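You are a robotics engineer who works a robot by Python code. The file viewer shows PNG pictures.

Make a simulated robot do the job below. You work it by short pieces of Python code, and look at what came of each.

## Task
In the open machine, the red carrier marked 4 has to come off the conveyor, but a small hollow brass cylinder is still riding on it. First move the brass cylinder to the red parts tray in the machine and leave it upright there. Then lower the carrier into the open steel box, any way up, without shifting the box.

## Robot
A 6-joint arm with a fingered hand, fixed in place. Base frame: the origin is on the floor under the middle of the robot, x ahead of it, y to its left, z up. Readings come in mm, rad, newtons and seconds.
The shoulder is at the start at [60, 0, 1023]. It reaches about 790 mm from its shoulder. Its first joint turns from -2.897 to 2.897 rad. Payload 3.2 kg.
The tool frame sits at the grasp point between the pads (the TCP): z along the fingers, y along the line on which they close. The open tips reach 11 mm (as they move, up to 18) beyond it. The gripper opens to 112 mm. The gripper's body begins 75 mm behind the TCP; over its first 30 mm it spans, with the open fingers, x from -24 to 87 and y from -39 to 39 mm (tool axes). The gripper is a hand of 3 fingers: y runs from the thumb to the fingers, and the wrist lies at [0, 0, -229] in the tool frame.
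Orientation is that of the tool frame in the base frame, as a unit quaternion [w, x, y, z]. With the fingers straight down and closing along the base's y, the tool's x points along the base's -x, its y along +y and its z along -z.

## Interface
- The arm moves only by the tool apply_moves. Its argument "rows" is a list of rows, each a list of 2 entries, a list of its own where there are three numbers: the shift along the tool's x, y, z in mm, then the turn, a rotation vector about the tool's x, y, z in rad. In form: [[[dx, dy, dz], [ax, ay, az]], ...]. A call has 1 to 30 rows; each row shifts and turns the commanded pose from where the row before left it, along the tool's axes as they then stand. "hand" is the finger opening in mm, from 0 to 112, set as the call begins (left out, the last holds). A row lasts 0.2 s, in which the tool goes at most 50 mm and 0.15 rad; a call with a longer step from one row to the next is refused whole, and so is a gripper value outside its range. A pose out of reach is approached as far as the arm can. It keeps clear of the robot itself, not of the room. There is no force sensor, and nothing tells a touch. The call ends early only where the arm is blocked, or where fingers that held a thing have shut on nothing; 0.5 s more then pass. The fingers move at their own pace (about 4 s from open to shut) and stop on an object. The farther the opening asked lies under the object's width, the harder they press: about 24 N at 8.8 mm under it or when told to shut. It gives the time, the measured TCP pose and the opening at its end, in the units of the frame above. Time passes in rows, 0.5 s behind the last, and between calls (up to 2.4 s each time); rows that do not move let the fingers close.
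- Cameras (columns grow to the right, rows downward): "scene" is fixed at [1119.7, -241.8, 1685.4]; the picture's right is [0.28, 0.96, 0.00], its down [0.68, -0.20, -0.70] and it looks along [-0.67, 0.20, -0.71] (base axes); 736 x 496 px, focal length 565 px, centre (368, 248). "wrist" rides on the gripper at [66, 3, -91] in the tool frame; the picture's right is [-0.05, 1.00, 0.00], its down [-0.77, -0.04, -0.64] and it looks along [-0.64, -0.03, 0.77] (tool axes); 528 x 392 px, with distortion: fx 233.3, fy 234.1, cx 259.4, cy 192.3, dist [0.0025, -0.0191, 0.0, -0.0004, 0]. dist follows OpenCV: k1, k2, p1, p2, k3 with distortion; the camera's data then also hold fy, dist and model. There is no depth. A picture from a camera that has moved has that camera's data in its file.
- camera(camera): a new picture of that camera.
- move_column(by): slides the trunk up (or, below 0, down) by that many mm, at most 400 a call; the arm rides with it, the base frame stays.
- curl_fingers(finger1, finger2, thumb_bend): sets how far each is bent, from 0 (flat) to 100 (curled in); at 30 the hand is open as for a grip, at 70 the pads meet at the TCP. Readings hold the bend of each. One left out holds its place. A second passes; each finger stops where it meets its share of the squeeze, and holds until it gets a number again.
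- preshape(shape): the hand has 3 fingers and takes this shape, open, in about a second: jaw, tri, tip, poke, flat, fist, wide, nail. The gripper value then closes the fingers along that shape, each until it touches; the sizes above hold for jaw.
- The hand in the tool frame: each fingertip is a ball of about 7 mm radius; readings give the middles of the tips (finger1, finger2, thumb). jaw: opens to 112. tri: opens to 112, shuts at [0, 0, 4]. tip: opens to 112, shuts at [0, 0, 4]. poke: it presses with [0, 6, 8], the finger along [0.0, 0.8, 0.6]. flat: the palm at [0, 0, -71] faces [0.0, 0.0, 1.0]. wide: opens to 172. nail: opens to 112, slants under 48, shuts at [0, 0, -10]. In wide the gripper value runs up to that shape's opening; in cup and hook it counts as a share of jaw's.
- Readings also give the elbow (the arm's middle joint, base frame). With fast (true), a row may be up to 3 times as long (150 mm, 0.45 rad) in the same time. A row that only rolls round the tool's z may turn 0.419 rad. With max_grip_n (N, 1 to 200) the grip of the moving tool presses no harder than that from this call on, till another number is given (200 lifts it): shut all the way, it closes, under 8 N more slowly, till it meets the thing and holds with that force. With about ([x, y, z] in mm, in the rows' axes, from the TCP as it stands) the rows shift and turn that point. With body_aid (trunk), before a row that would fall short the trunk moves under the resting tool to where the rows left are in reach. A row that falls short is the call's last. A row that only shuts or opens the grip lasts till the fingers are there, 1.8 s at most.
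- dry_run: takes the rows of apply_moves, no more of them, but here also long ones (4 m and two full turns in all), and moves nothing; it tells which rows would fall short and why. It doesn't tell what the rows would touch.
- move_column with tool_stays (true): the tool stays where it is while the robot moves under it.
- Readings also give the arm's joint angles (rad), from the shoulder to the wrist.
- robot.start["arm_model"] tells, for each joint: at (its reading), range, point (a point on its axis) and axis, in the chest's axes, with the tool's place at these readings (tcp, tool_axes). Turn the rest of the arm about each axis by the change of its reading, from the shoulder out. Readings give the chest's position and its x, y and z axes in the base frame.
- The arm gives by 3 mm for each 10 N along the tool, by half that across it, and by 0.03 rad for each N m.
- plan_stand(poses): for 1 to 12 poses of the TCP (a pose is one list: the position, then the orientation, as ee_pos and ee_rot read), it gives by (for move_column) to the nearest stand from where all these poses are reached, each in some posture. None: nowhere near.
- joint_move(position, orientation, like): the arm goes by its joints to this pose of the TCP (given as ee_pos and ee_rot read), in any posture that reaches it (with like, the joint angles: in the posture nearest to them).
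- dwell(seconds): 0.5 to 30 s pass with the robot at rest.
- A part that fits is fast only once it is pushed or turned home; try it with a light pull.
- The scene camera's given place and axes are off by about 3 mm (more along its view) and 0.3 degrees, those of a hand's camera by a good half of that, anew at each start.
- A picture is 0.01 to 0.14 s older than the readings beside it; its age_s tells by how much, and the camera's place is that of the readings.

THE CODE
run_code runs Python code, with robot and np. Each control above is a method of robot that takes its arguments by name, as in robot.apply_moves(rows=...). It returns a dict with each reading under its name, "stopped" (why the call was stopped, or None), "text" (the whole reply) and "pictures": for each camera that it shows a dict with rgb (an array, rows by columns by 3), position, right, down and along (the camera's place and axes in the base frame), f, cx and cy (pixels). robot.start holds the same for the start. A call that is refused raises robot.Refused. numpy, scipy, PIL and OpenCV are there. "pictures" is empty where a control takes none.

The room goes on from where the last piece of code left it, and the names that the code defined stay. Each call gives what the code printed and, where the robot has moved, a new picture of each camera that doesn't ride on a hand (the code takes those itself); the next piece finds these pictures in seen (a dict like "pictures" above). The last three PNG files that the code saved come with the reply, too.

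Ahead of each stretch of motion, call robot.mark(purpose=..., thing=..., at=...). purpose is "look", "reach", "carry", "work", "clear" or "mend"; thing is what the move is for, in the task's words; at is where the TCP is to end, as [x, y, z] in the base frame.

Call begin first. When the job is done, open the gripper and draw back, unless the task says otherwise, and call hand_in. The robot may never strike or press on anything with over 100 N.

Request:
begin()

```text
The code runs in /workdir/runs/start0.
time: 0.0
ee_pos: [266.7, -212.5, 1226.9]
ee_rot: [0.0, 0.0, 1.0, -0.001]
gripper_width: 112.1
shape: jaw
bend: [30.0, 30.0, 30.0]
fingertips: [[9.4, 61.9, 5.0], [-10.4, 62.5, 4.4], [0.4, -63.4, 3.5]]
joint angles: [0.801, 0.147, 0.0, 0.969, -1.965, -2.733, 1.948]
elbow: [113.9, -54.9, 1310.0]
trunk travel left (down, up): [-506.0, 84.0]
chest position: [-0.9, 0.1, 1022.9]
chest axes: [[1.0, -0.0002, 0.0], [0.0002, 1.0, 0.0], [0.0, 0.0, 1.0]]
at 0 s; pictures: scene
```

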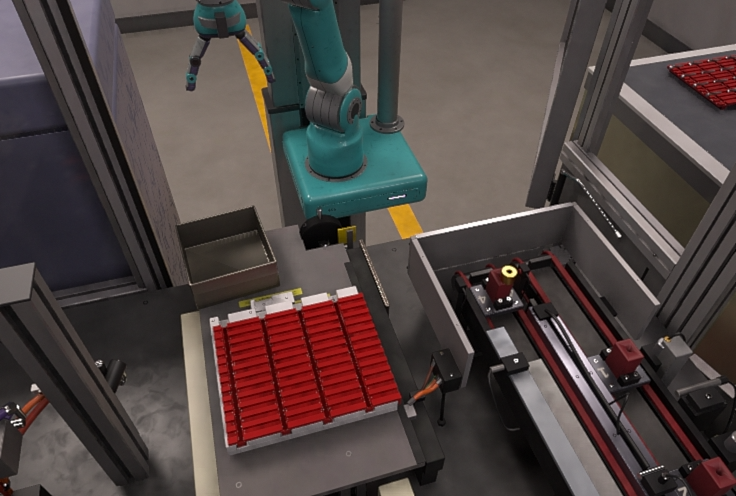

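```python
from PIL import Image
import cv2, json
print({k:(v if k not in('pictures','text') else None) for k,v in robot.start.items()})
sc=robot.start['pictures']['scene']
print({k:v for k,v in sc.items() if k!='rgb'})
def crop(p,box,s,name):
    im=Image.fromarray(p['rgb']).crop(box)
    im=im.resize((int(im.width*s),int(im.height*s)),Image.BICUBIC); im.save(name)
crop(sc,(440,220,600,360),7,'a.png')
crop(sc,(160,180,460,496),3.5,'b.png')
r=robot.camera(camera='wrist'); w=r['pictures']['wrist']
print({k:v for k,v in w.items() if k!='rgb'})
crop(w,(0,0,528,392),2,'c.png')
```

```text
{'stopped': None, 'text': None, 'time': 0.0, 'ee_pos': [266.7, -212.5, 1226.9], 'ee_rot': [0.0, 0.0, 1.0, -0.001], 'gripper_width': 112.1, 'shape': 'jaw', 'bend': [30.0, 30.0, 30.0], 'fingertips': [[9.4, 61.9, 5.0], [-10.4, 62.5, 4.4], [0.4, -63.4, 3.5]], 'joint angles': [0.801, 0.147, 0.0, 0.969, -1.965, -2.733, 1.948], 'elbow': [113.9, -54.9, 1310.0], 'trunk travel left (down, up)': [-506.0, 84.0], 'chest position': [-0.9, 0.1, 1022.9], 'chest axes': [[1.0, -0.0002, 0.0], [0.0002, 1.0, 0.0], [0.0, 0.0, 1.0]], 'pictures': None, 'arm_model': {'at': [0.80058, 0.14731, 0.0, 0.96883, -1.96472, -2.73336, 1.94691], 'range': [[-2.86234, 2.86234], [-1.46608, 2.05949], [0.0, 0.0], [0.03491, 2.56563], [-2.86234, 2.86234], [-2.86234, 2.86234], [-3.00197, 3.00197]], 'point': [[60.0, 0.0, -152.2], [60.1, 0.0, 0.1], [69.1, -9.4, 87.8], [113.6, -55.3, 287.7], [155.5, -98.5, 354.8], [266.7, -213.0, 432.8], [266.7, -213.2, 362.8]], 'axis': [[0.0, 0.0, -1.0], [0.7178, 0.6962, 0.0], [0.0, 0.0, 0.0], [0.7178, 0.6962, 0.0], [0.6255, -0.6449, 0.4392], [0.3188, -0.806, -0.4987], [-0.0001, -0.0018, -1.0]], 'slides': [False, False, False, False, False, False, False], 'tcp': [266.6, -213.5, 204.1], 'tool_axes': [[-1.0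, -0.0009, 0.0001], [-0.0009, 1.0, -0.0018], [-0.0001, -0.0018, -1.0]]}}
{'position': array([1119.7, -241.8, 1685.4]), 'right': array([0.2812, 0.9596, 0.    ]), 'down': array([ 0.6839, -0.2004, -0.7015]), 'along': array([-0.6732,  0.1973, -0.7127]), 'f': 565.3, 'cx': 368.0, 'cy': 248.0, 'age_s': 0.032}
{'position': array([ 200.7, -210.1, 1318.2]), 'right': array([4.570e-02, 9.989e-01, 6.000e-04]), 'down': array([ 0.7708, -0.0356,  0.6361]), 'along': array([ 0.6354, -0.0287, -0.7716]), 'f': 233.3, 'cx': 259.4, 'cy': 192.3, 'fy': 234.1, 'dist': array([ 0.0025, -0.0191,  0.    , -0.0004,  0.    ]), 'model': 'radial', 'age_s': 0.039}
at 0 s; pictures: a.png, b.png, c.png
```

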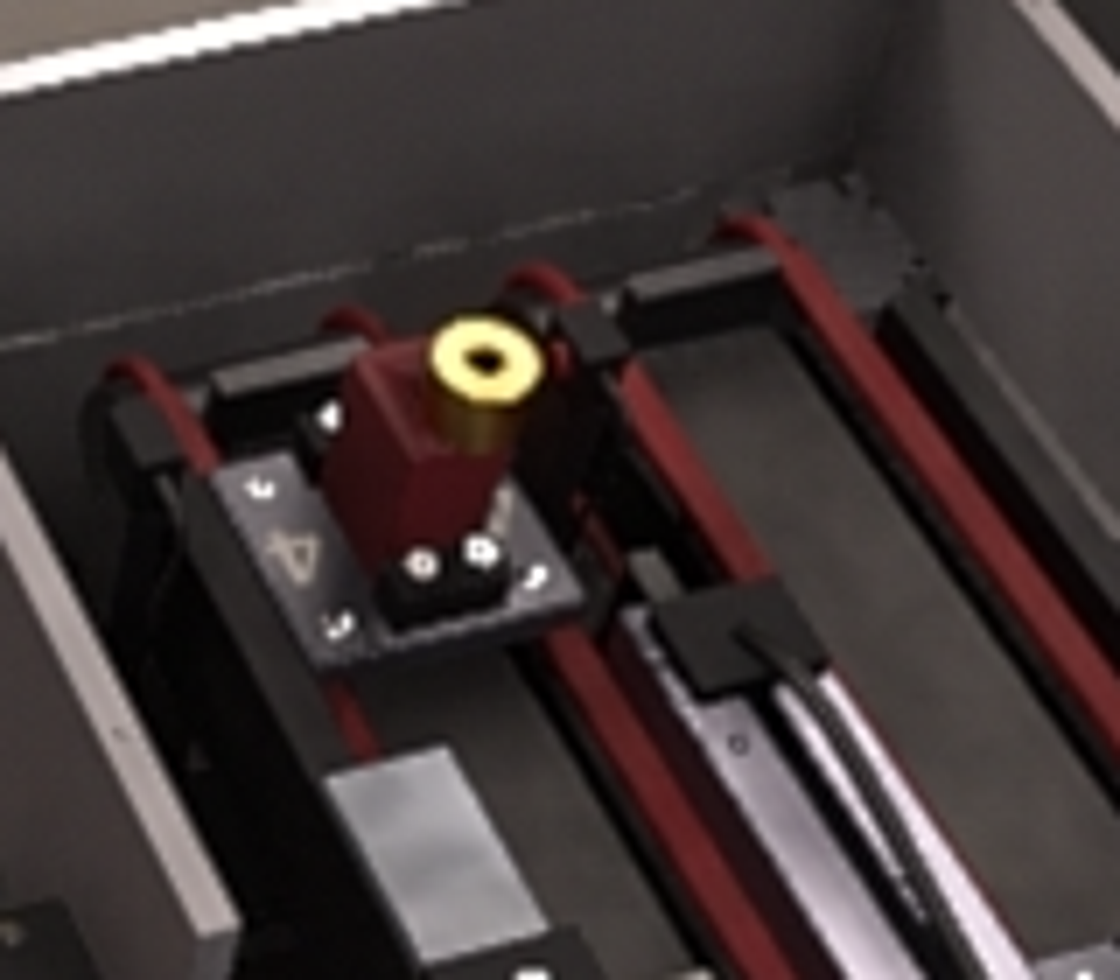

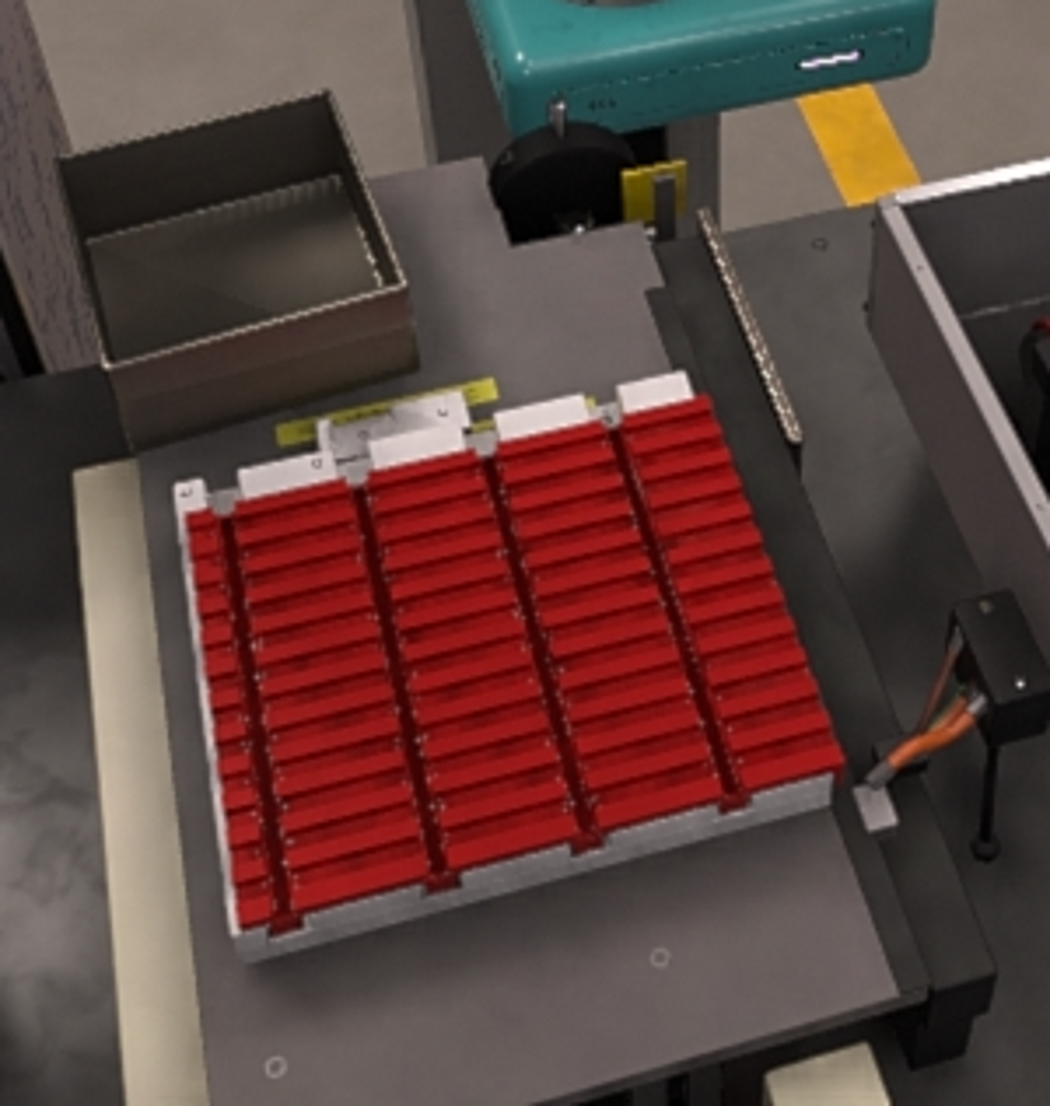

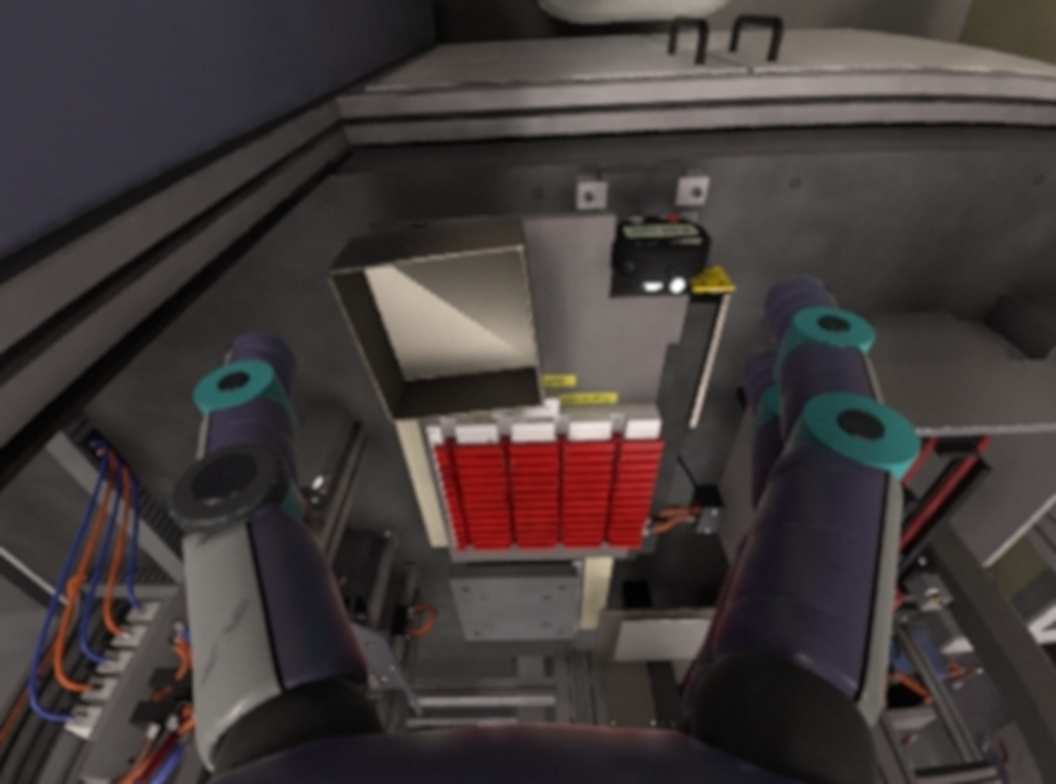

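```python
from scipy.spatial.transform import Rotation as Rot
np.set_printoptions(precision=3,suppress=True,linewidth=150)
def ray(p,u,v):
    if 'dist' in p:
        K=np.array([[p['f'],0,p['cx']],[0,p['fy'],p['cy']],[0,0,1]])
        x,y=cv2.undistortPoints(np.array([[[u,v]]],float),K,np.array(p['dist'],float))[0,0]
    else: x=(u-p['cx'])/p['f']; y=(v-p['cy'])/p['f']
    d=p['along']+x*p['right']+y*p['down']
    return np.array(p['position'],float),d/np.linalg.norm(d)
def proj(p,X):
    d=np.atleast_2d(np.array(X,float))-p['position']
    c=np.stack([d@p['right'],d@p['down'],d@p['along']],1)
    if 'dist' in p:
        K=np.array([[p['f'],0,p['cx']],[0,p['fy'],p['cy']],[0,0,1]])
        o=cv2.projectPoints(c,np.zeros(3),np.zeros(3),K,np.array(p['dist'],float))[0][:,0]
    else: o=np.stack([p['cx']+p['f']*c[:,0]/c[:,2],p['cy']+p['f']*c[:,1]/c[:,2]],1)
    return o if np.ndim(X)>1 else o[0]
def tri(*obs):
    A=np.zeros((3,3));b=np.zeros(3);R=[]
    for p,u,v in obs:
        o,d=ray(p,u,v);M=np.eye(3)-np.outer(d,d);A+=M;b+=M@o;R.append((o,M))
    X=np.linalg.solve(A,b)
    return X,np.array([np.linalg.norm(M@(X-o)) for o,M in R])
def onz(p,u,v,z):
    o,d=ray(p,u,v);return o+d*(z-o[2])/d[2]
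def cp(x,y,ox,oy,s): return (ox+(x+.5)/s-.5, oy+(y+.5)/s-.5)
w0=w
prs={'box FL':((58,160),(332,272)),'box FR':((329,91),(524,243)),'box NR':((405,287),(543,403)),'box NL':((106,367),(394,418)),
'tray FR':((709,396),(662,440)),'tray NR':((842,768),(642,548)),'tray FL':((187,515),(436,446)),'tray NL':((240,928),(458,547)),
'boxbottom FL':((88,243),(365,268)),'whiteFR':((684,373),(659,420))}
for k,(a,b) in prs.items():
    print(k,*tri((sc,*cp(*a,160,180,3.5)),(w0,*cp(*b,0,0,2))))
crop(w0,(150,90,380,300),5,'a.png')
crop(sc,(0,0,736,496),2,'b.png')
```

```text
box FL [ 342.269 -354.318 1014.131] [5.451 5.451]
box FR [ 326.762 -217.941 1015.359] [5.394 5.394]
box NR [ 472.509 -205.527 1013.583] [3.856 3.856]
box NL [ 485.384 -341.179 1013.271] [5.201 5.201]
tray FR [552.767 -82.91  986.049] [2.634 2.634]
tray NR [750.41  -82.298 986.897] [5.42 5.42]
tray FL [ 554.13  -317.881  983.962] [4.955 4.955]
tray NL [ 748.833 -319.011  981.011] [3.571 3.571]
boxbottom FL [ 360.009 -348.44   971.358] [7.499 7.499]
whiteFR [530.556 -88.271 979.593] [3.23 3.23]
at 0 s; pictures: a.png, b.png
```

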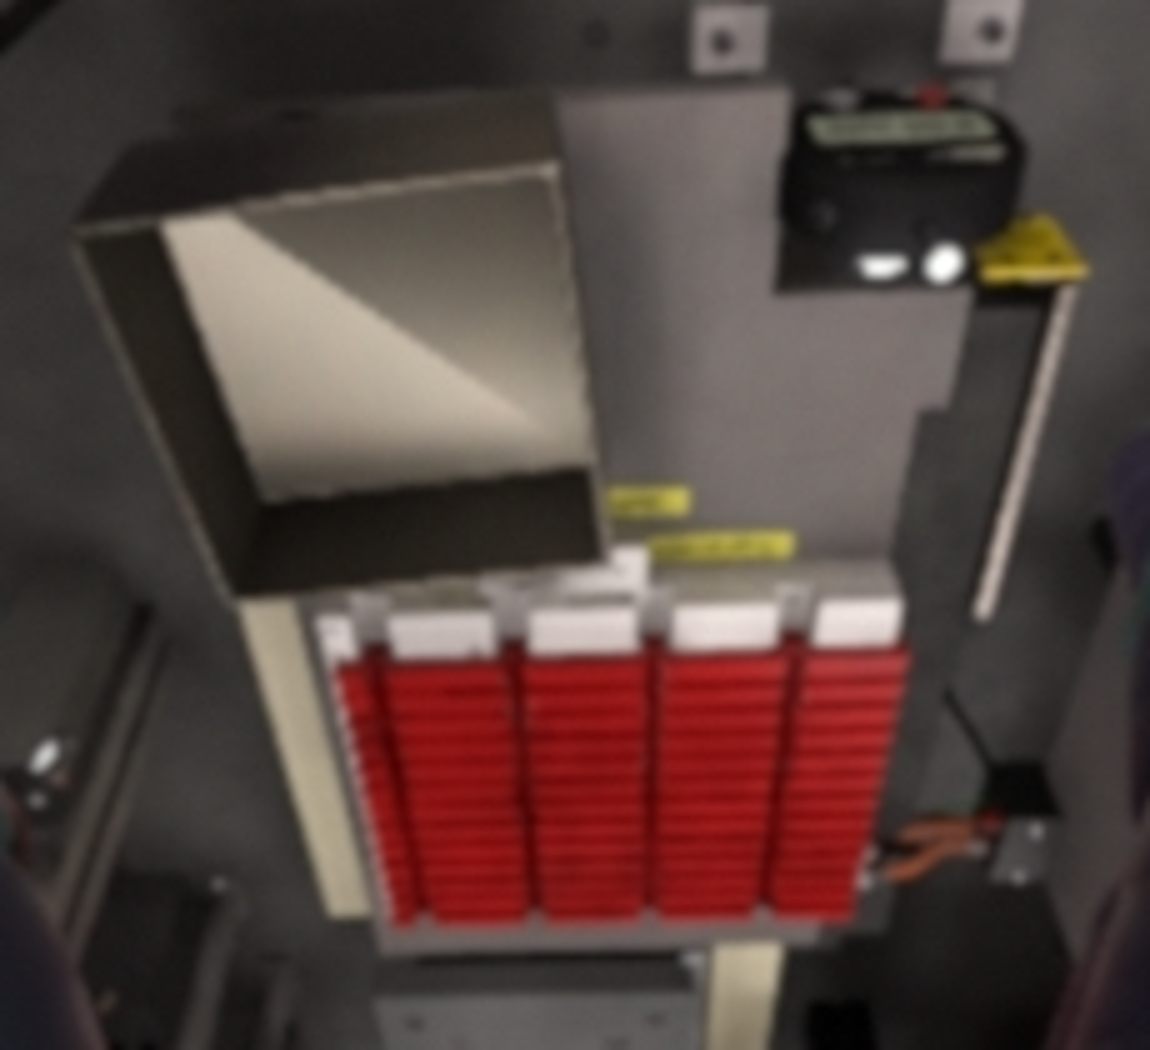

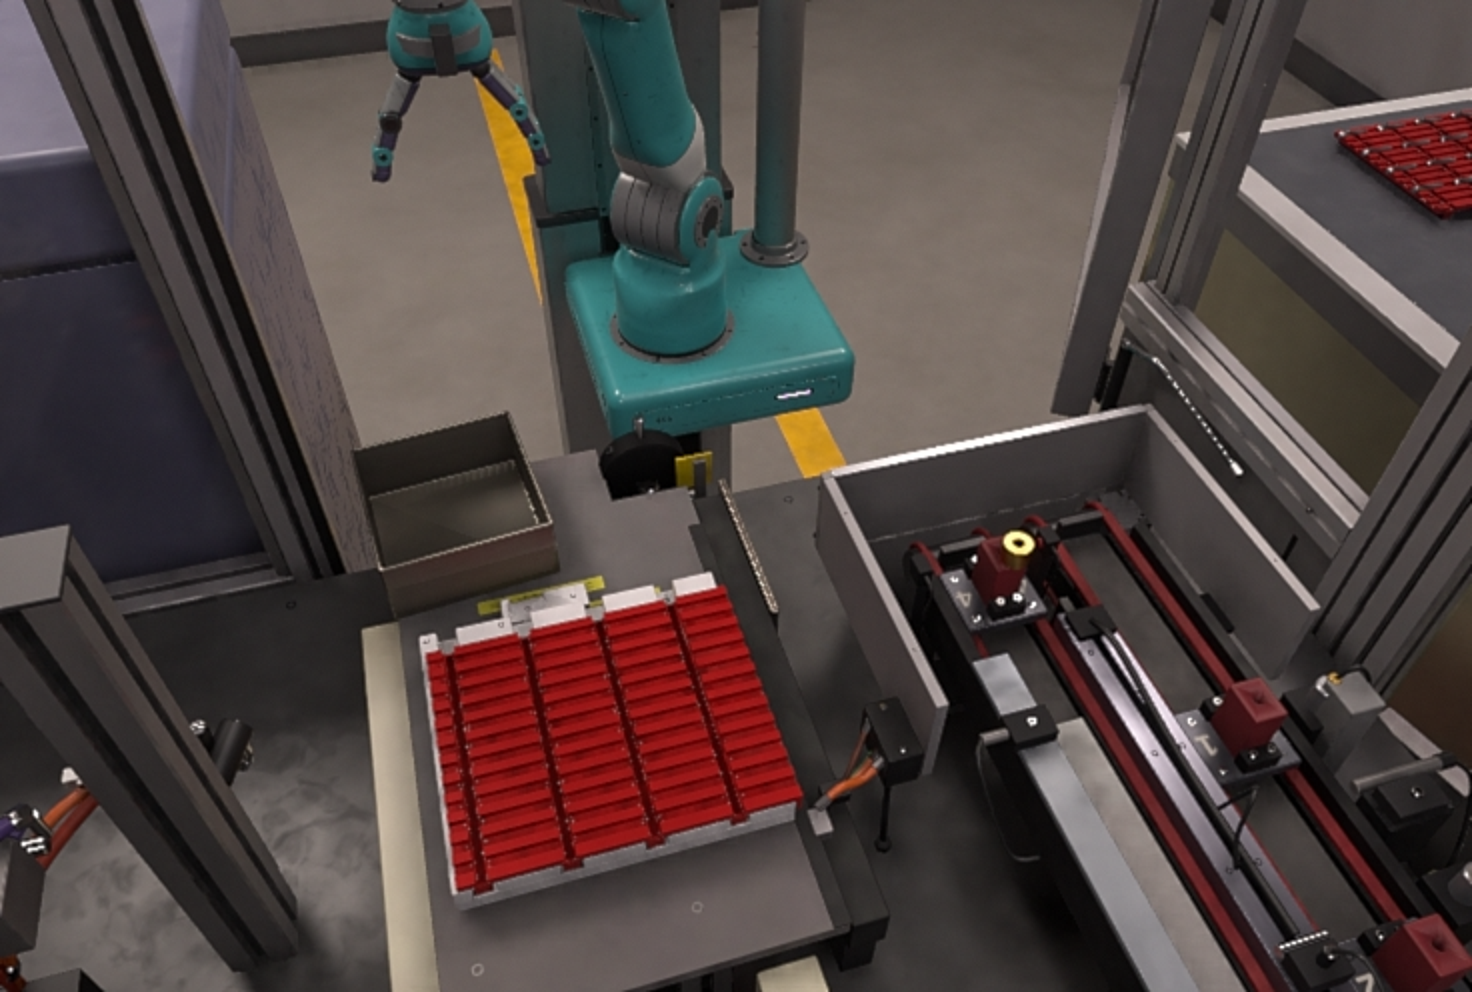

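```python
def Rq(q): return Rot.from_quat([q[1],q[2],q[3],q[0]])
def tips(r): return np.array(r['ee_pos'])+Rq(r['ee_rot']).apply(r['fingertips'])
print(tips(robot.start),proj(sc,tips(robot.start)))
def show(p,box,s,name,pts=None,lines=None,gamma=1):
    from PIL import ImageDraw
    a=(255*(p['rgb']/255.)**gamma).astype(np.uint8)
    im=Image.fromarray(a).crop(box)
    im=im.resize((int(im.width*s),int(im.height*s)),Image.BICUBIC)
    d=ImageDraw.Draw(im)
    T=lambda uv:((uv[0]-box[0]+.5)*s-.5,(uv[1]-box[1]+.5)*s-.5)
    if pts is not None:
        for uv in proj(p,np.atleast_2d(pts)):
            x,y=T(uv); d.ellipse([x-3,y-3,x+3,y+3],outline=(0,255,0))
    for L in lines or []:
        d.line([T(uv) for uv in proj(p,np.array(L))],fill=(0,255,255),width=1)
    im.save(name)
show(sc,(170,20,290,110),8,'a.png',tips(robot.start))
for z in (940,960,980,1000,1020,1040):
    print(z,'cyl',onz(sc,*cp(486,360,440,220,7),z),'wall corner',onz(sc,413,237.5,z),onz(sc,470,353,z),onz(sc,574,203,z))
show(sc,(570,320,670,410),10,'b.png',gamma=.7)
show(sc,(455,245,555,335),10,'c.png',gamma=.6)
```

```text
[[ 257.3   -150.61  1221.776]
 [ 277.1   -150.009 1222.375]
 [ 266.3   -275.907 1223.527]] [[273.68   75.889]
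 [276.069  81.354]
 [196.13   88.674]]
940 cyl [541.237 189.099 940.   ] wall corner [412.815  53.741 940.   ] [681.626  52.844 940.   ] [410.26  397.021 940.   ]
960 cyl [556.757 177.537 960.   ] wall corner [431.781  45.812 960.   ] [693.38   44.938 960.   ] [429.295 379.88  960.   ]
980 cyl [572.278 165.976 980.   ] wall corner [450.748  37.882 980.   ] [705.134  37.033 980.   ] [448.33 362.74 980.  ]
1000 cyl [ 587.799  154.414 1000.   ] wall corner [ 469.715   29.952 1000.   ] [ 716.888   29.127 1000.   ] [ 467.366  345.6   1000.   ]
1020 cyl [ 603.32   142.853 1020.   ] wall corner [ 488.681   22.022 1020.   ] [ 728.642   21.221 1020.   ] [ 486.401  328.459 1020.   ]
1040 cyl [ 618.841  131.291 1040.   ] wall corner [ 507.648   14.093 1040.   ] [ 740.396   13.316 1040.   ] [ 505.436  311.319 1040.   ]
at 0 s; pictures: a.png, b.png, c.png
```

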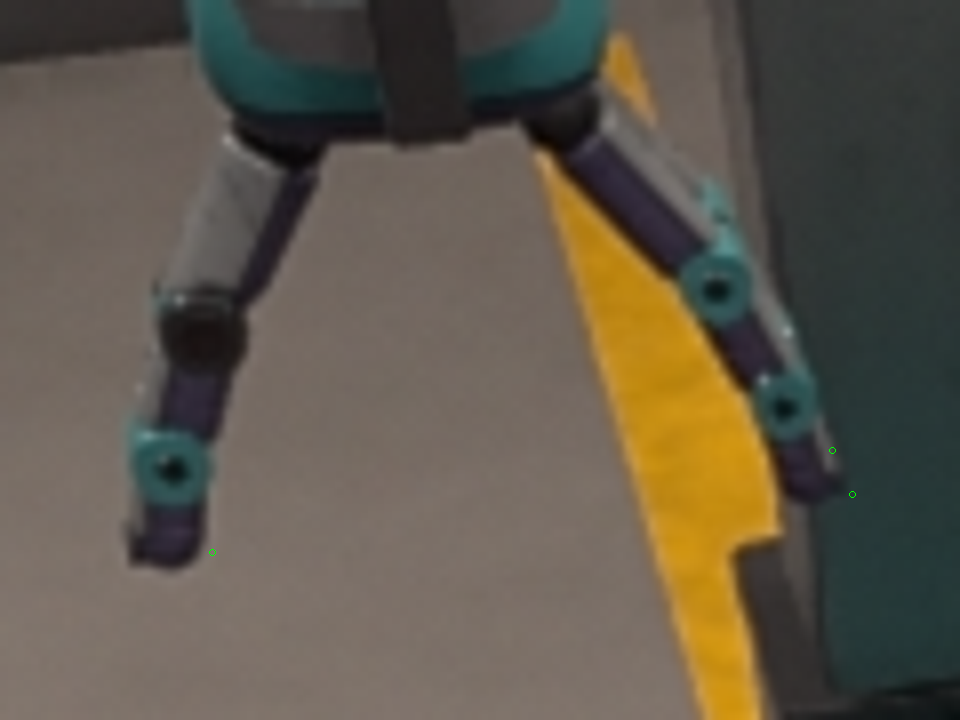

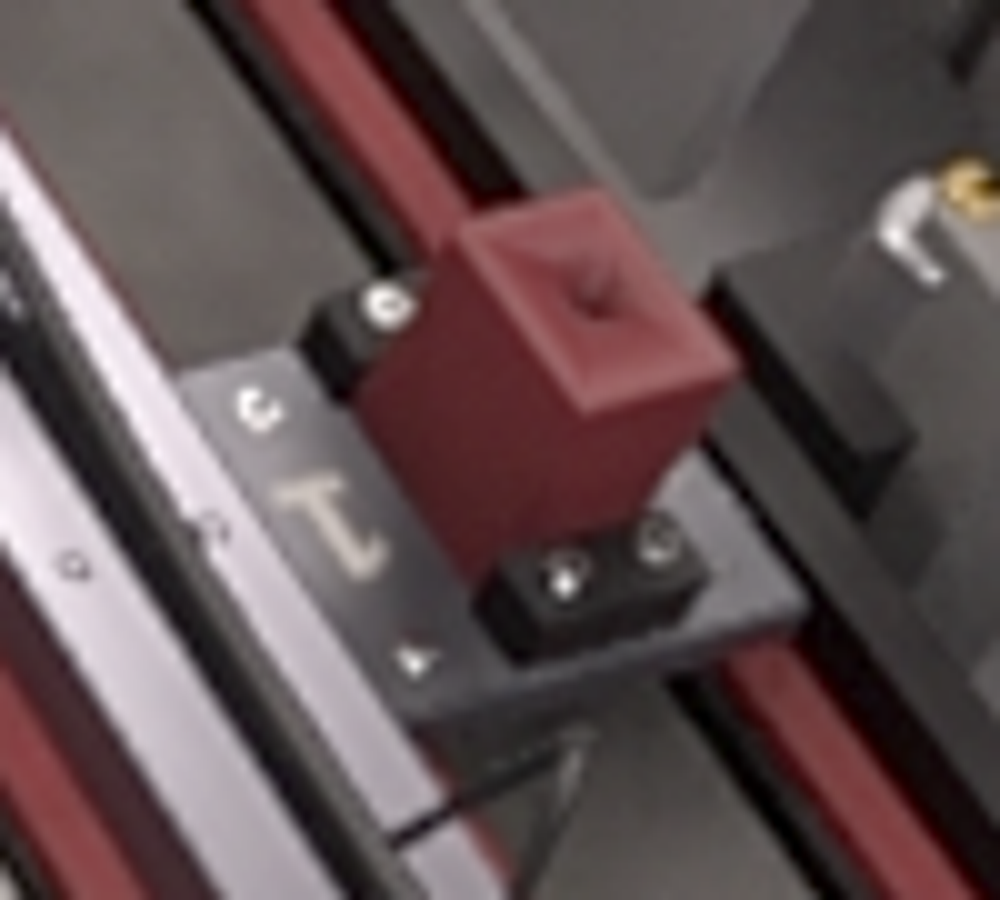

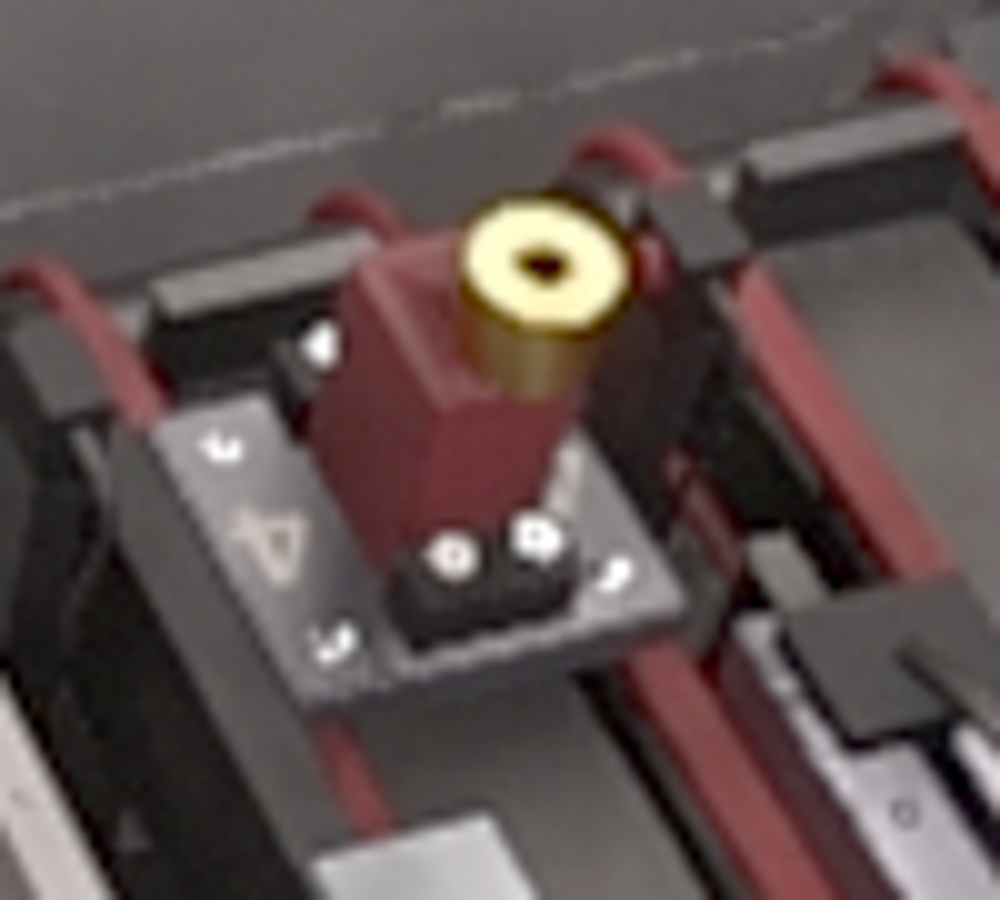

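```python
from scipy.optimize import least_squares
def adj(p,rv,dt=(0,0,0)):
    q=dict(p);R=Rot.from_rotvec(rv)
    for k in('right','down','along'): q[k]=R.apply(p[k])
    q['position']=p['position']+np.array(dt);return q
T0=tips(robot.start)
obs0=[(T0[2],cp(168,538,170,20,8)),(T0[1],cp(812,476,170,20,8))]
def res(x):
    s=adj(sc,x[:3],x[3:6]);o=[]
    for X,uv in obs0:o+=list((proj(s,X)-uv)/.7)
    for k,(a,b) in prs.items():
        if 'bottom' in k: continue
        o.append(tri((s,*cp(*a,160,180,3.5)),(w0,*cp(*b,0,0,2)))[1][0]/1.5)
    return np.r_[o,x[:3]/.005,x[3:6]/3]
xs=least_squares(res,np.zeros(6)+1e-4).x;print(xs)
S=adj(sc,xs[:3],xs[3:])
for k,(a,b) in prs.items():
    print(k,*tri((S,*cp(*a,160,180,3.5)),(w0,*cp(*b,0,0,2))))
for z in (960,980,1000,1020,1040):
    print(z,onz(w0,490,215,z),onz(S,413,237.5,z),onz(S,*cp(486,360,440,220,7),z))
print(robot.plan_stand(poses=[[590,160,1100,0,0,1,0],[590,160,960,0,0,1,0],[600,-200,1000,0,0,1,0],[410,-280,1000,0,0,1,0],[410,-280,1150,0,0,1,0]]))
```

```text
[ 0.006 -0.003 -0.003  0.35   2.641 -0.95 ]
box FL [ 343.537 -350.248 1011.368] [0.53 0.53]
box FR [ 328.602 -213.595 1011.166] [1.014 1.014]
box NR [ 475.348 -201.346 1010.61 ] [0.242 0.242]
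box NL [ 487.111 -337.31  1010.807] [0.618 0.618]
tray FR [556.452 -78.101 983.291] [0.864 0.864]
tray NR [754.193 -78.062 985.308] [2.047 2.047]
tray FL [ 556.222 -314.015  981.536] [0.502 0.502]
tray NL [ 751.087 -315.354  979.199] [0.517 0.517]
boxbottom FL [ 361.402 -344.354  968.268] [2.537 2.537]
whiteFR [534.13  -83.395 976.602] [0.328 0.328]
960 [583.887 282.527 960.   ] [437.03   53.833 960.   ] [561.205 185.568 960.   ]
980 [562.492 255.021 980.   ] [455.886  45.744 980.   ] [576.634 173.842 980.   ]
1000 [ 541.097  227.516 1000.   ] [ 474.743   37.656 1000.   ] [ 592.062  162.117 1000.   ]
1020 [ 519.702  200.01  1020.   ] [ 493.599   29.567 1020.   ] [ 607.49   150.391 1020.   ]
1040 [ 498.307  172.504 1040.   ] [ 512.455   21.478 1040.   ] [ 622.918  138.666 1040.   ]
{'stopped': None, 'text': 'by: None', 'by': None, 'pictures': {}}
at 0 s; pictures: scene
```

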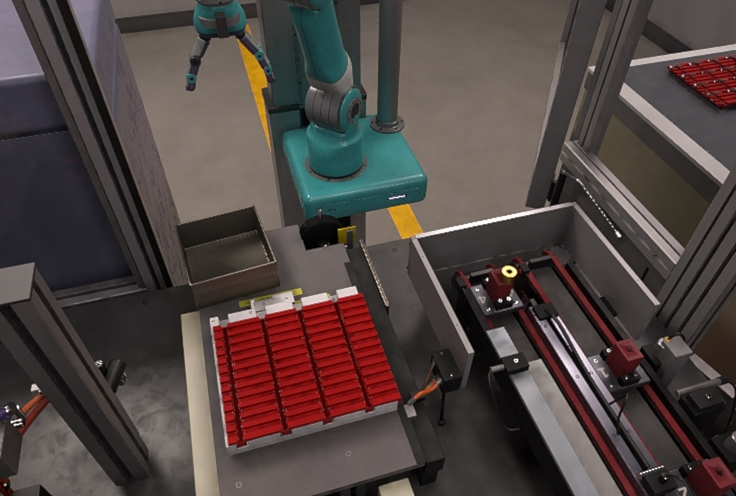

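```python
AM=robot.start['arm_model']
q0=np.array(AM['at']);PT=np.array(AM['point']);AX=np.array(AM['axis']);RG=np.array(AM['range'])
IDX=[0,1,3,4,5,6]
def fk(q,chest):
    R=np.eye(3);t=np.zeros(3);pts=[]
    for i in IDX:
        pts.append(R@PT[i]+t+chest)
        Ri=Rot.from_rotvec(AX[i]/np.linalg.norm(AX[i])*(q[i]-q0[i])).as_matrix()
        t=R@(PT[i]-Ri@PT[i])+t;R=R@Ri
    return R@np.array(AM['tcp'])+t+chest, R@np.array(AM['tool_axes']).T, np.array(pts)
def ik(p,R,qi,cz):
    ch=np.array([0,0,cz])
    def f(x):
        q=np.zeros(7);q[IDX]=x;P,M,_=fk(q,ch)
        return np.r_[P-p,300*Rot.from_matrix(M@R.as_matrix().T).as_rotvec()]
    s=least_squares(f,np.clip(np.array(qi)[IDX],RG[IDX,0]+1e-4,RG[IDX,1]-1e-4),bounds=(RG[IDX,0],RG[IDX,1]))
    q=np.zeros(7);q[IDX]=s.x;return q,np.linalg.norm(s.fun)
RD=Rq([0,0,1,0])
def ori(tilt,yaw=0,roll=0):
    return Rot.from_euler('z',yaw,degrees=True)*Rot.from_euler('y',-tilt,degrees=True)*RD*Rot.from_euler('z',roll,degrees=True)
print(ori(20).as_matrix())
for cz in (1023,1100):
  for P in ([610,148,1015],[610,148,985],[610,148,1070],[590,140,1110],[595,-160,1000],[410,-275,1000],[410,-275,1100]):
    for t in (0,8,12,16,20,25):
        q,e=ik(np.array(P,float),ori(t),[0,.8,0,1.8,-1.9,-2.4,2],cz)
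        if e<1: print(cz,P,t,q)
```

```text
[[-0.94   0.     0.342]
 [ 0.     1.     0.   ]
 [-0.342  0.    -0.94 ]]
1023 [610, 148, 1015] 16 [-0.295  0.886  0.     0.618 -2.732 -1.638  2.363]
1023 [610, 148, 1015] 20 [-0.304  0.779  0.     0.844 -2.852 -1.404  2.299]
1023 [610, 148, 985] 12 [-0.287  0.986  0.     0.52  -2.673 -1.724  2.387]
1023 [610, 148, 985] 16 [-0.295  0.858  0.     0.788 -2.807 -1.457  2.303]
1023 [610, 148, 1070] 20 [-0.304  0.899  0.     0.394 -2.666 -1.833  2.441]
1023 [610, 148, 1070] 25 [-0.316  0.711  0.     0.788 -2.862 -1.456  2.325]
1023 [590, 140, 1110] 20 [-0.301  0.881  0.     0.258 -2.554 -2.05   2.533]
1023 [590, 140, 1110] 25 [-0.313  0.639  0.     0.764 -2.81  -1.577  2.355]
1023 [595, -160, 1000] 12 [ 0.317  0.904  0.     0.626 -2.561 -1.695  1.765]
1023 [595, -160, 1000] 16 [ 0.327  0.798  0.     0.847 -2.626 -1.463  1.647]
1023 [595, -160, 1000] 20 [ 0.337  0.721  0.     1.008 -2.658 -1.277  1.548]
1023 [595, -160, 1000] 25 [ 0.35   0.646  0.     1.173 -2.669 -1.074  1.428]
1023 [410, -275, 1000] 0 [ 0.666  0.549  0.     1.26  -2.671 -1.589  1.376]
1023 [410, -275, 1000] 8 [ 0.712  0.459  0.     1.419 -2.654 -1.37   1.211]
1023 [410, -275, 1000] 12 [ 0.738  0.419  0.     1.493 -2.629 -1.269  1.121]
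1023 [410, -275, 1000] 16 [ 0.764  0.384  0.     1.564 -2.592 -1.175  1.024]
1023 [410, -275, 1000] 20 [ 0.791  0.352  0.     1.632 -2.539 -1.089  0.917]
1023 [410, -275, 1000] 25 [ 0.826  0.319  0.     1.713 -2.451 -0.993  0.767]
1023 [410, -275, 1100] 0 [ 0.666  0.596  0.     0.795 -2.378 -2.179  1.669]
1023 [410, -275, 1100] 8 [ 0.712  0.464  0.     1.028 -2.454 -1.872  1.457]
1023 [410, -275, 1100] 12 [ 0.738  0.41   0.     1.127 -2.463 -1.745  1.365]
1023 [410, -275, 1100] 16 [ 0.764  0.36   0.     1.218 -2.458 -1.63   1.274]
1023 [410, -275, 1100] 20 [ 0.791  0.316  0.     1.303 -2.44  -1.524  1.181]
1023 [410, -275, 1100] 25 [ 0.826  0.267  0.     1.403 -2.4   -1.404  1.062]
1100 [610, 148, 1015] 8 [-0.278  1.088  0.     0.481 -2.65  -1.729  2.382]
1100 [610, 148, 1015] 12 [-0.287  0.951  0.     0.769 -2.788 -1.447  2.289]
1100 [610, 148, 985] 8 [-0.278  1.068  0.     0.636 -2.725 -1.551  2.313]
1100 [610, 148, 985] 12 [-0.287  0.965  0.     0.857 -2.836 -1.321  2.25 ]
1100 [610, 148, 1070] 12 [-0.287  1.011  0.     0.438 -2.638 -1.801  2.419]
1100 [610, 148, 1070] 16 [-0.295  0.862  0.     0.75  -2.79  -1.5    2.317]
1100 [590, 140, 1110] 12 [-0.283  0.872  0.     0.561 -2.627 -1.822  2.424]
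1100 [590, 140, 1110] 16 [-0.291  0.752  0.     0.808 -2.761 -1.567  2.335]
1100 [590, 140, 1110] 20 [-0.301  0.669  0.     0.977 -2.862 -1.374  2.287]
1100 [595, -160, 1000] 8 [ 0.308  0.982  0.     0.754 -2.657 -1.513  1.694]
1100 [595, -160, 1000] 12 [ 0.317  0.895  0.     0.937 -2.703 -1.31   1.595]
1100 [595, -160, 1000] 16 [ 0.327  0.828  0.     1.082 -2.725 -1.135  1.503]
1100 [595, -160, 1000] 20 [ 0.337  0.774  0.     1.206 -2.729 -0.976  1.41 ]
1100 [595, -160, 1000] 25 [ 0.35   0.719  0.     1.342 -2.703 -0.792  1.276]
1100 [410, -275, 1000] 0 [ 0.666  0.617  0.     1.444 -2.788 -1.273  1.259]
1100 [410, -275, 1000] 8 [ 0.712  0.54   0.     1.59  -2.74  -1.064  1.078]
1100 [410, -275, 1000] 12 [ 0.738  0.508  0.     1.657 -2.694 -0.968  0.972]
1100 [410, -275, 1000] 16 [ 0.764  0.48   0.     1.722 -2.629 -0.88   0.85 ]
1100 [410, -275, 1000] 20 [ 0.791  0.457  0.     1.784 -2.54  -0.801  0.71 ]
1100 [410, -275, 1000] 25 [ 0.826  0.434  0.     1.856 -2.392 -0.722  0.507]
1100 [410, -275, 1100] 0 [ 0.666  0.543  0.     1.184 -2.625 -1.698  1.422]
1100 [410, -275, 1100] 8 [ 0.712  0.447  0.     1.35  -2.62  -1.471  1.257]
1100 [410, -275, 1100] 12 [ 0.738  0.405  0.     1.427 -2.601 -1.368  1.169]
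1100 [410, -275, 1100] 16 [ 0.764  0.367  0.     1.501 -2.57  -1.271  1.076]
1100 [410, -275, 1100] 20 [ 0.791  0.333  0.     1.571 -2.526 -1.181  0.975]
1100 [410, -275, 1100] 25 [ 0.826  0.297  0.     1.655 -2.45  -1.081  0.836]
at 0 s; pictures: none, as the robot has not moved
```

```python
last=robot.start
def pose(): return np.array(last['ee_pos'],float),Rq(last['ee_rot'])
def rep(r):
    print({k:r.get(k) for k in('stopped','time','ee_pos','ee_rot','gripper_width','bend','fingertips','joint angles','chest position')})
def mkrows(poses,start=None):
    p,R=start or pose();rows=[]
    for P,Q in poses:
        rows.append([[float(v) for v in R.inv().apply(P-p)],[float(v) for v in (R.inv()*Q).as_rotvec()]]);p,R=P,Q
    return rows
def path(wps,R1=None,step=35,rnd=25,n=None):
    p,R=pose();R1=R1 if R1 is not None else R
    W=[p]+[np.array(x,float) for x in wps];pts=[W[0]]
    for i in range(1,len(W)-1):
        a,b,c=W[i-1:i+2];la,lc=np.linalg.norm(a-b),np.linalg.norm(c-b);r=min(rnd,la/2,lc/2)
        A=b+(a-b)/la*r;C=b+(c-b)/lc*r
        pts+=[(1-t)**2*A+2*t*(1-t)*b+t*t*C for t in np.linspace(0,1,12)]
    pts=np.array(pts+[W[-1]]);s=np.r_[0,np.cumsum(np.linalg.norm(np.diff(pts,axis=0),axis=1))]
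    rv=(R.inv()*R1).as_rotvec()
    n=n or int(max(2,np.ceil(1.34*s[-1]/step),np.ceil(1.34*np.linalg.norm(rv)/.12)))
    t=(np.arange(n)+.5)/n;v=np.minimum(1,np.minimum(t,1-t)/.25);u=np.cumsum(v)/v.sum()
    return [(np.array([np.interp(x*s[-1],s,pts[:,k]) for k in range(3)]),R*Rot.from_rotvec(rv*x)) for x in u]
def go(poses,**kw):
    global last
    last=robot.apply_moves(rows=mkrows(poses),**kw);rep(last)
    p,R=pose();print('err',p-poses[-1][0],np.degrees((R*poses[-1][1].inv()).as_rotvec()))
def wp(): return robot.camera(camera='wrist')['pictures']['wrist']
robot.mark(purpose='reach',thing='brass cylinder',at=[520,115,1160])
last=robot.move_column(by=80,tool_stays=True);rep(last)
ps=path([[520,115,1160]],ori(12),step=45)
d=robot.dry_run(rows=mkrows(ps));print(d['text'])
```

```text
{'stopped': None, 'time': 1.7, 'ee_pos': [266.5, -212.6, 1226.5], 'ee_rot': [0.0, -0.001, 1.0, -0.001], 'gripper_width': 112.1, 'bend': [30.0, 30.0, 30.0], 'fingertips': [[9.4, 61.9, 5.0], [-10.4, 62.5, 4.4], [0.4, -63.4, 3.5]], 'joint angles': [0.801, 0.021, 0.0, 1.452, -2.454, -2.051, 1.459], 'chest position': [0.7, -0.4, 1100.8]}
every row is in reach
fingertips at the last pose, as now bent (base frame): [[512.0, 176.0, 1154.0], [531.0, 176.0, 1158.0], [521.0, 51.0, 1157.0]]
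at 2 s; pictures: scene
```

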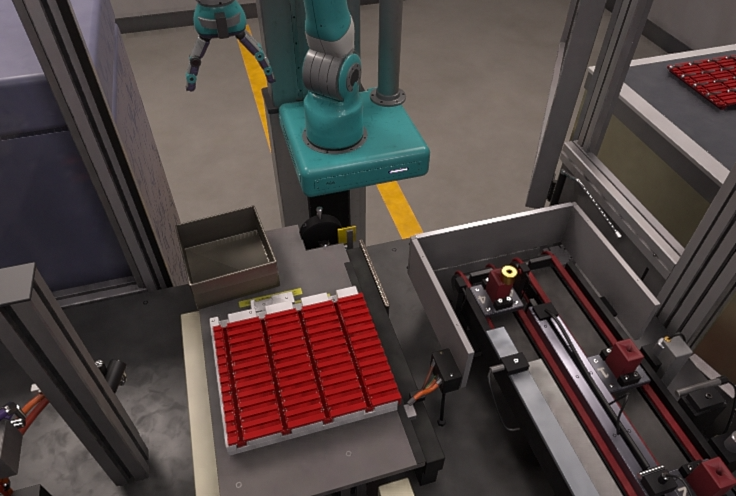

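```python
robot.mark(purpose='reach',thing='brass cylinder',at=[560,130,1135])
ps=path([[560,130,1135]],ori(12),step=46)
d=robot.dry_run(rows=mkrows(ps));print(d['text'])
if 'every row' in d['text']:
    go(ps,hand=60)
    w1=wp();r1=last
    show(w1,(0,0,528,392),2.5,'a.png',tips(last))
```

```text
every row is in reach
fingertips at the last pose, as now bent (base frame): [[552.0, 191.0, 1129.0], [571.0, 191.0, 1133.0], [561.0, 66.0, 1132.0]]
{'stopped': None, 'time': 5.0, 'ee_pos': [560.0, 128.8, 1137.0], 'ee_rot': [0.105, -0.001, 0.994, 0.0], 'gripper_width': 59.7, 'bend': [49.0, 49.0, 48.0], 'fingertips': [[10.1, 35.6, 3.8], [-10.2, 36.5, 3.9], [0.3, -37.9, 3.1]], 'joint angles': [-0.279, 0.679, 0.0, 0.833, -2.676, -1.717, 2.377], 'chest position': [0.7, -0.4, 1100.7]}
err [ 0.  -1.2  2. ] [-0.012 -0.06   0.114]
at 5 s; pictures: scene, a.png
```

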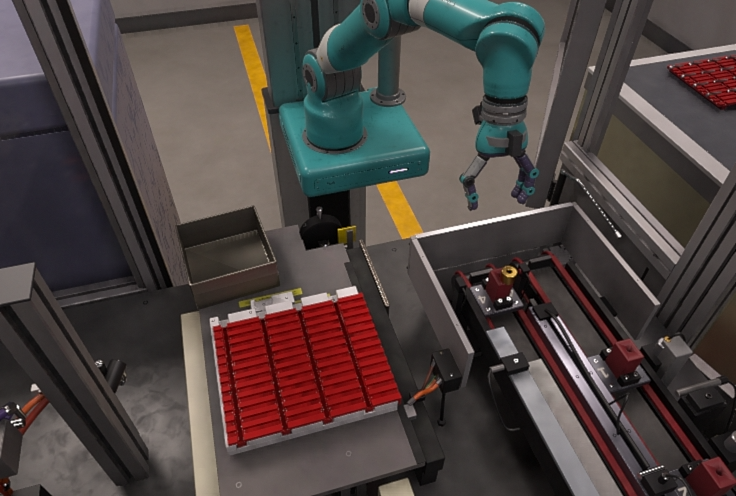

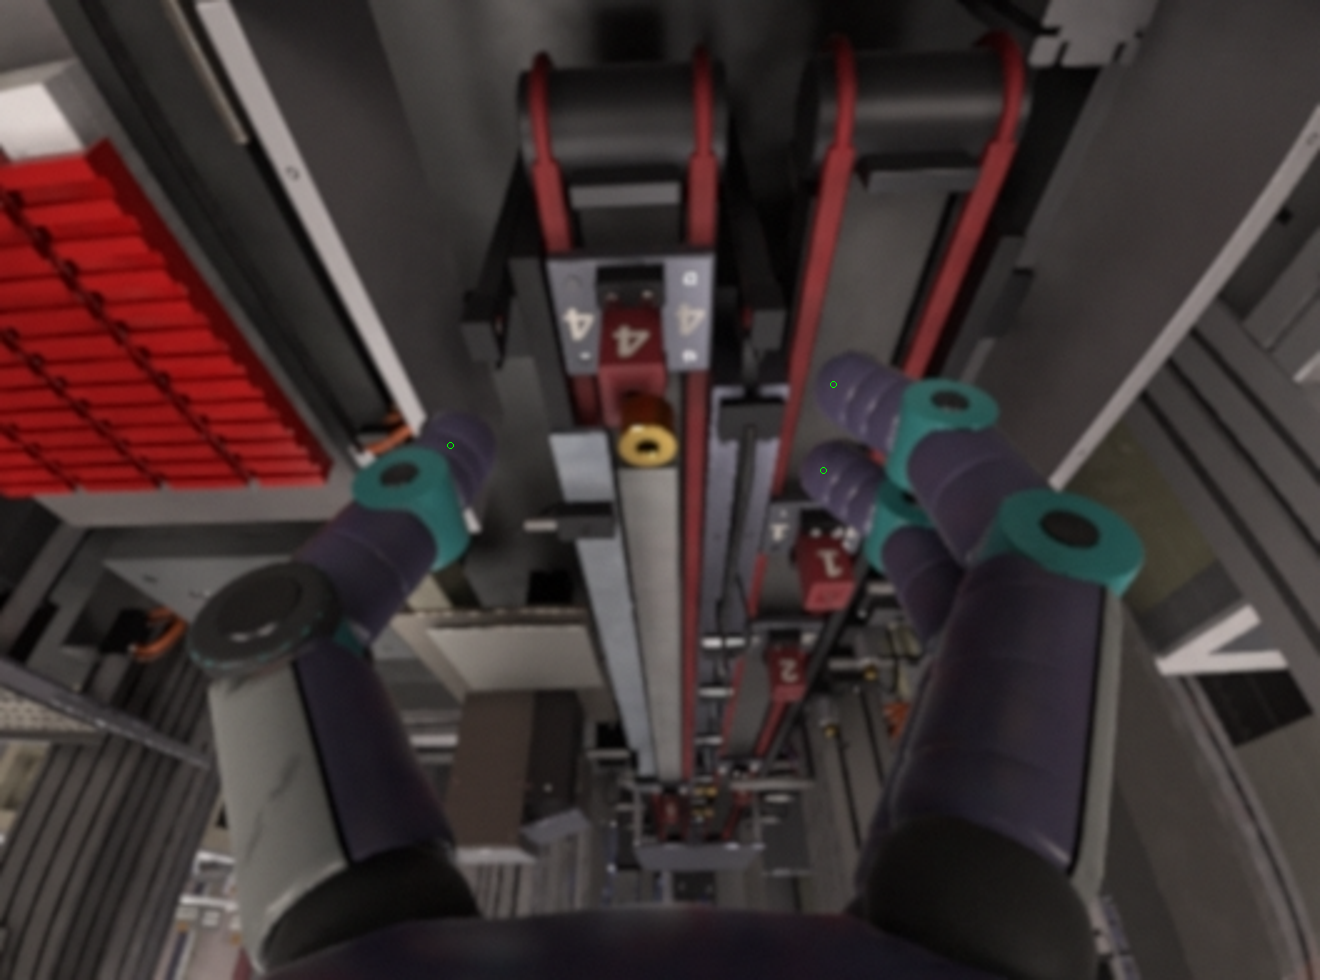

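```python
def avg(cam,n=6):
    P=[robot.camera(camera=cam)['pictures'][cam] for i in range(n)]
    p=dict(P[-1]);p['rgb']=np.mean([x['rgb'] for x in P],0).round().astype(np.uint8);return p
s1=avg('scene');w1=avg('wrist')
show(w1,(160,85,370,225),6,'a.png',tips(last),gamma=.7)
S1=adj(s1,xs[:3],xs[3:])
show(S1,(445,165,555,325),7,'b.png',tips(last),gamma=.7)
show(w1,(0,0,200,220),5,'c.png',gamma=.8)
print({k:v for k,v in w1.items() if k!='rgb'})
```

```text
{'position': array([ 476.7,  133.2, 1211.4]), 'right': array([0.046, 0.999, 0.009]), 'down': array([ 0.622, -0.036,  0.782]), 'along': array([ 0.782, -0.03 , -0.623]), 'f': 233.3, 'cx': 259.4, 'cy': 192.3, 'fy': 234.1, 'dist': array([ 0.003, -0.019,  0.   , -0.   ,  0.   ]), 'model': 'radial', 'age_s': 0.039}
at 5 s; pictures: a.png, b.png, c.png
```

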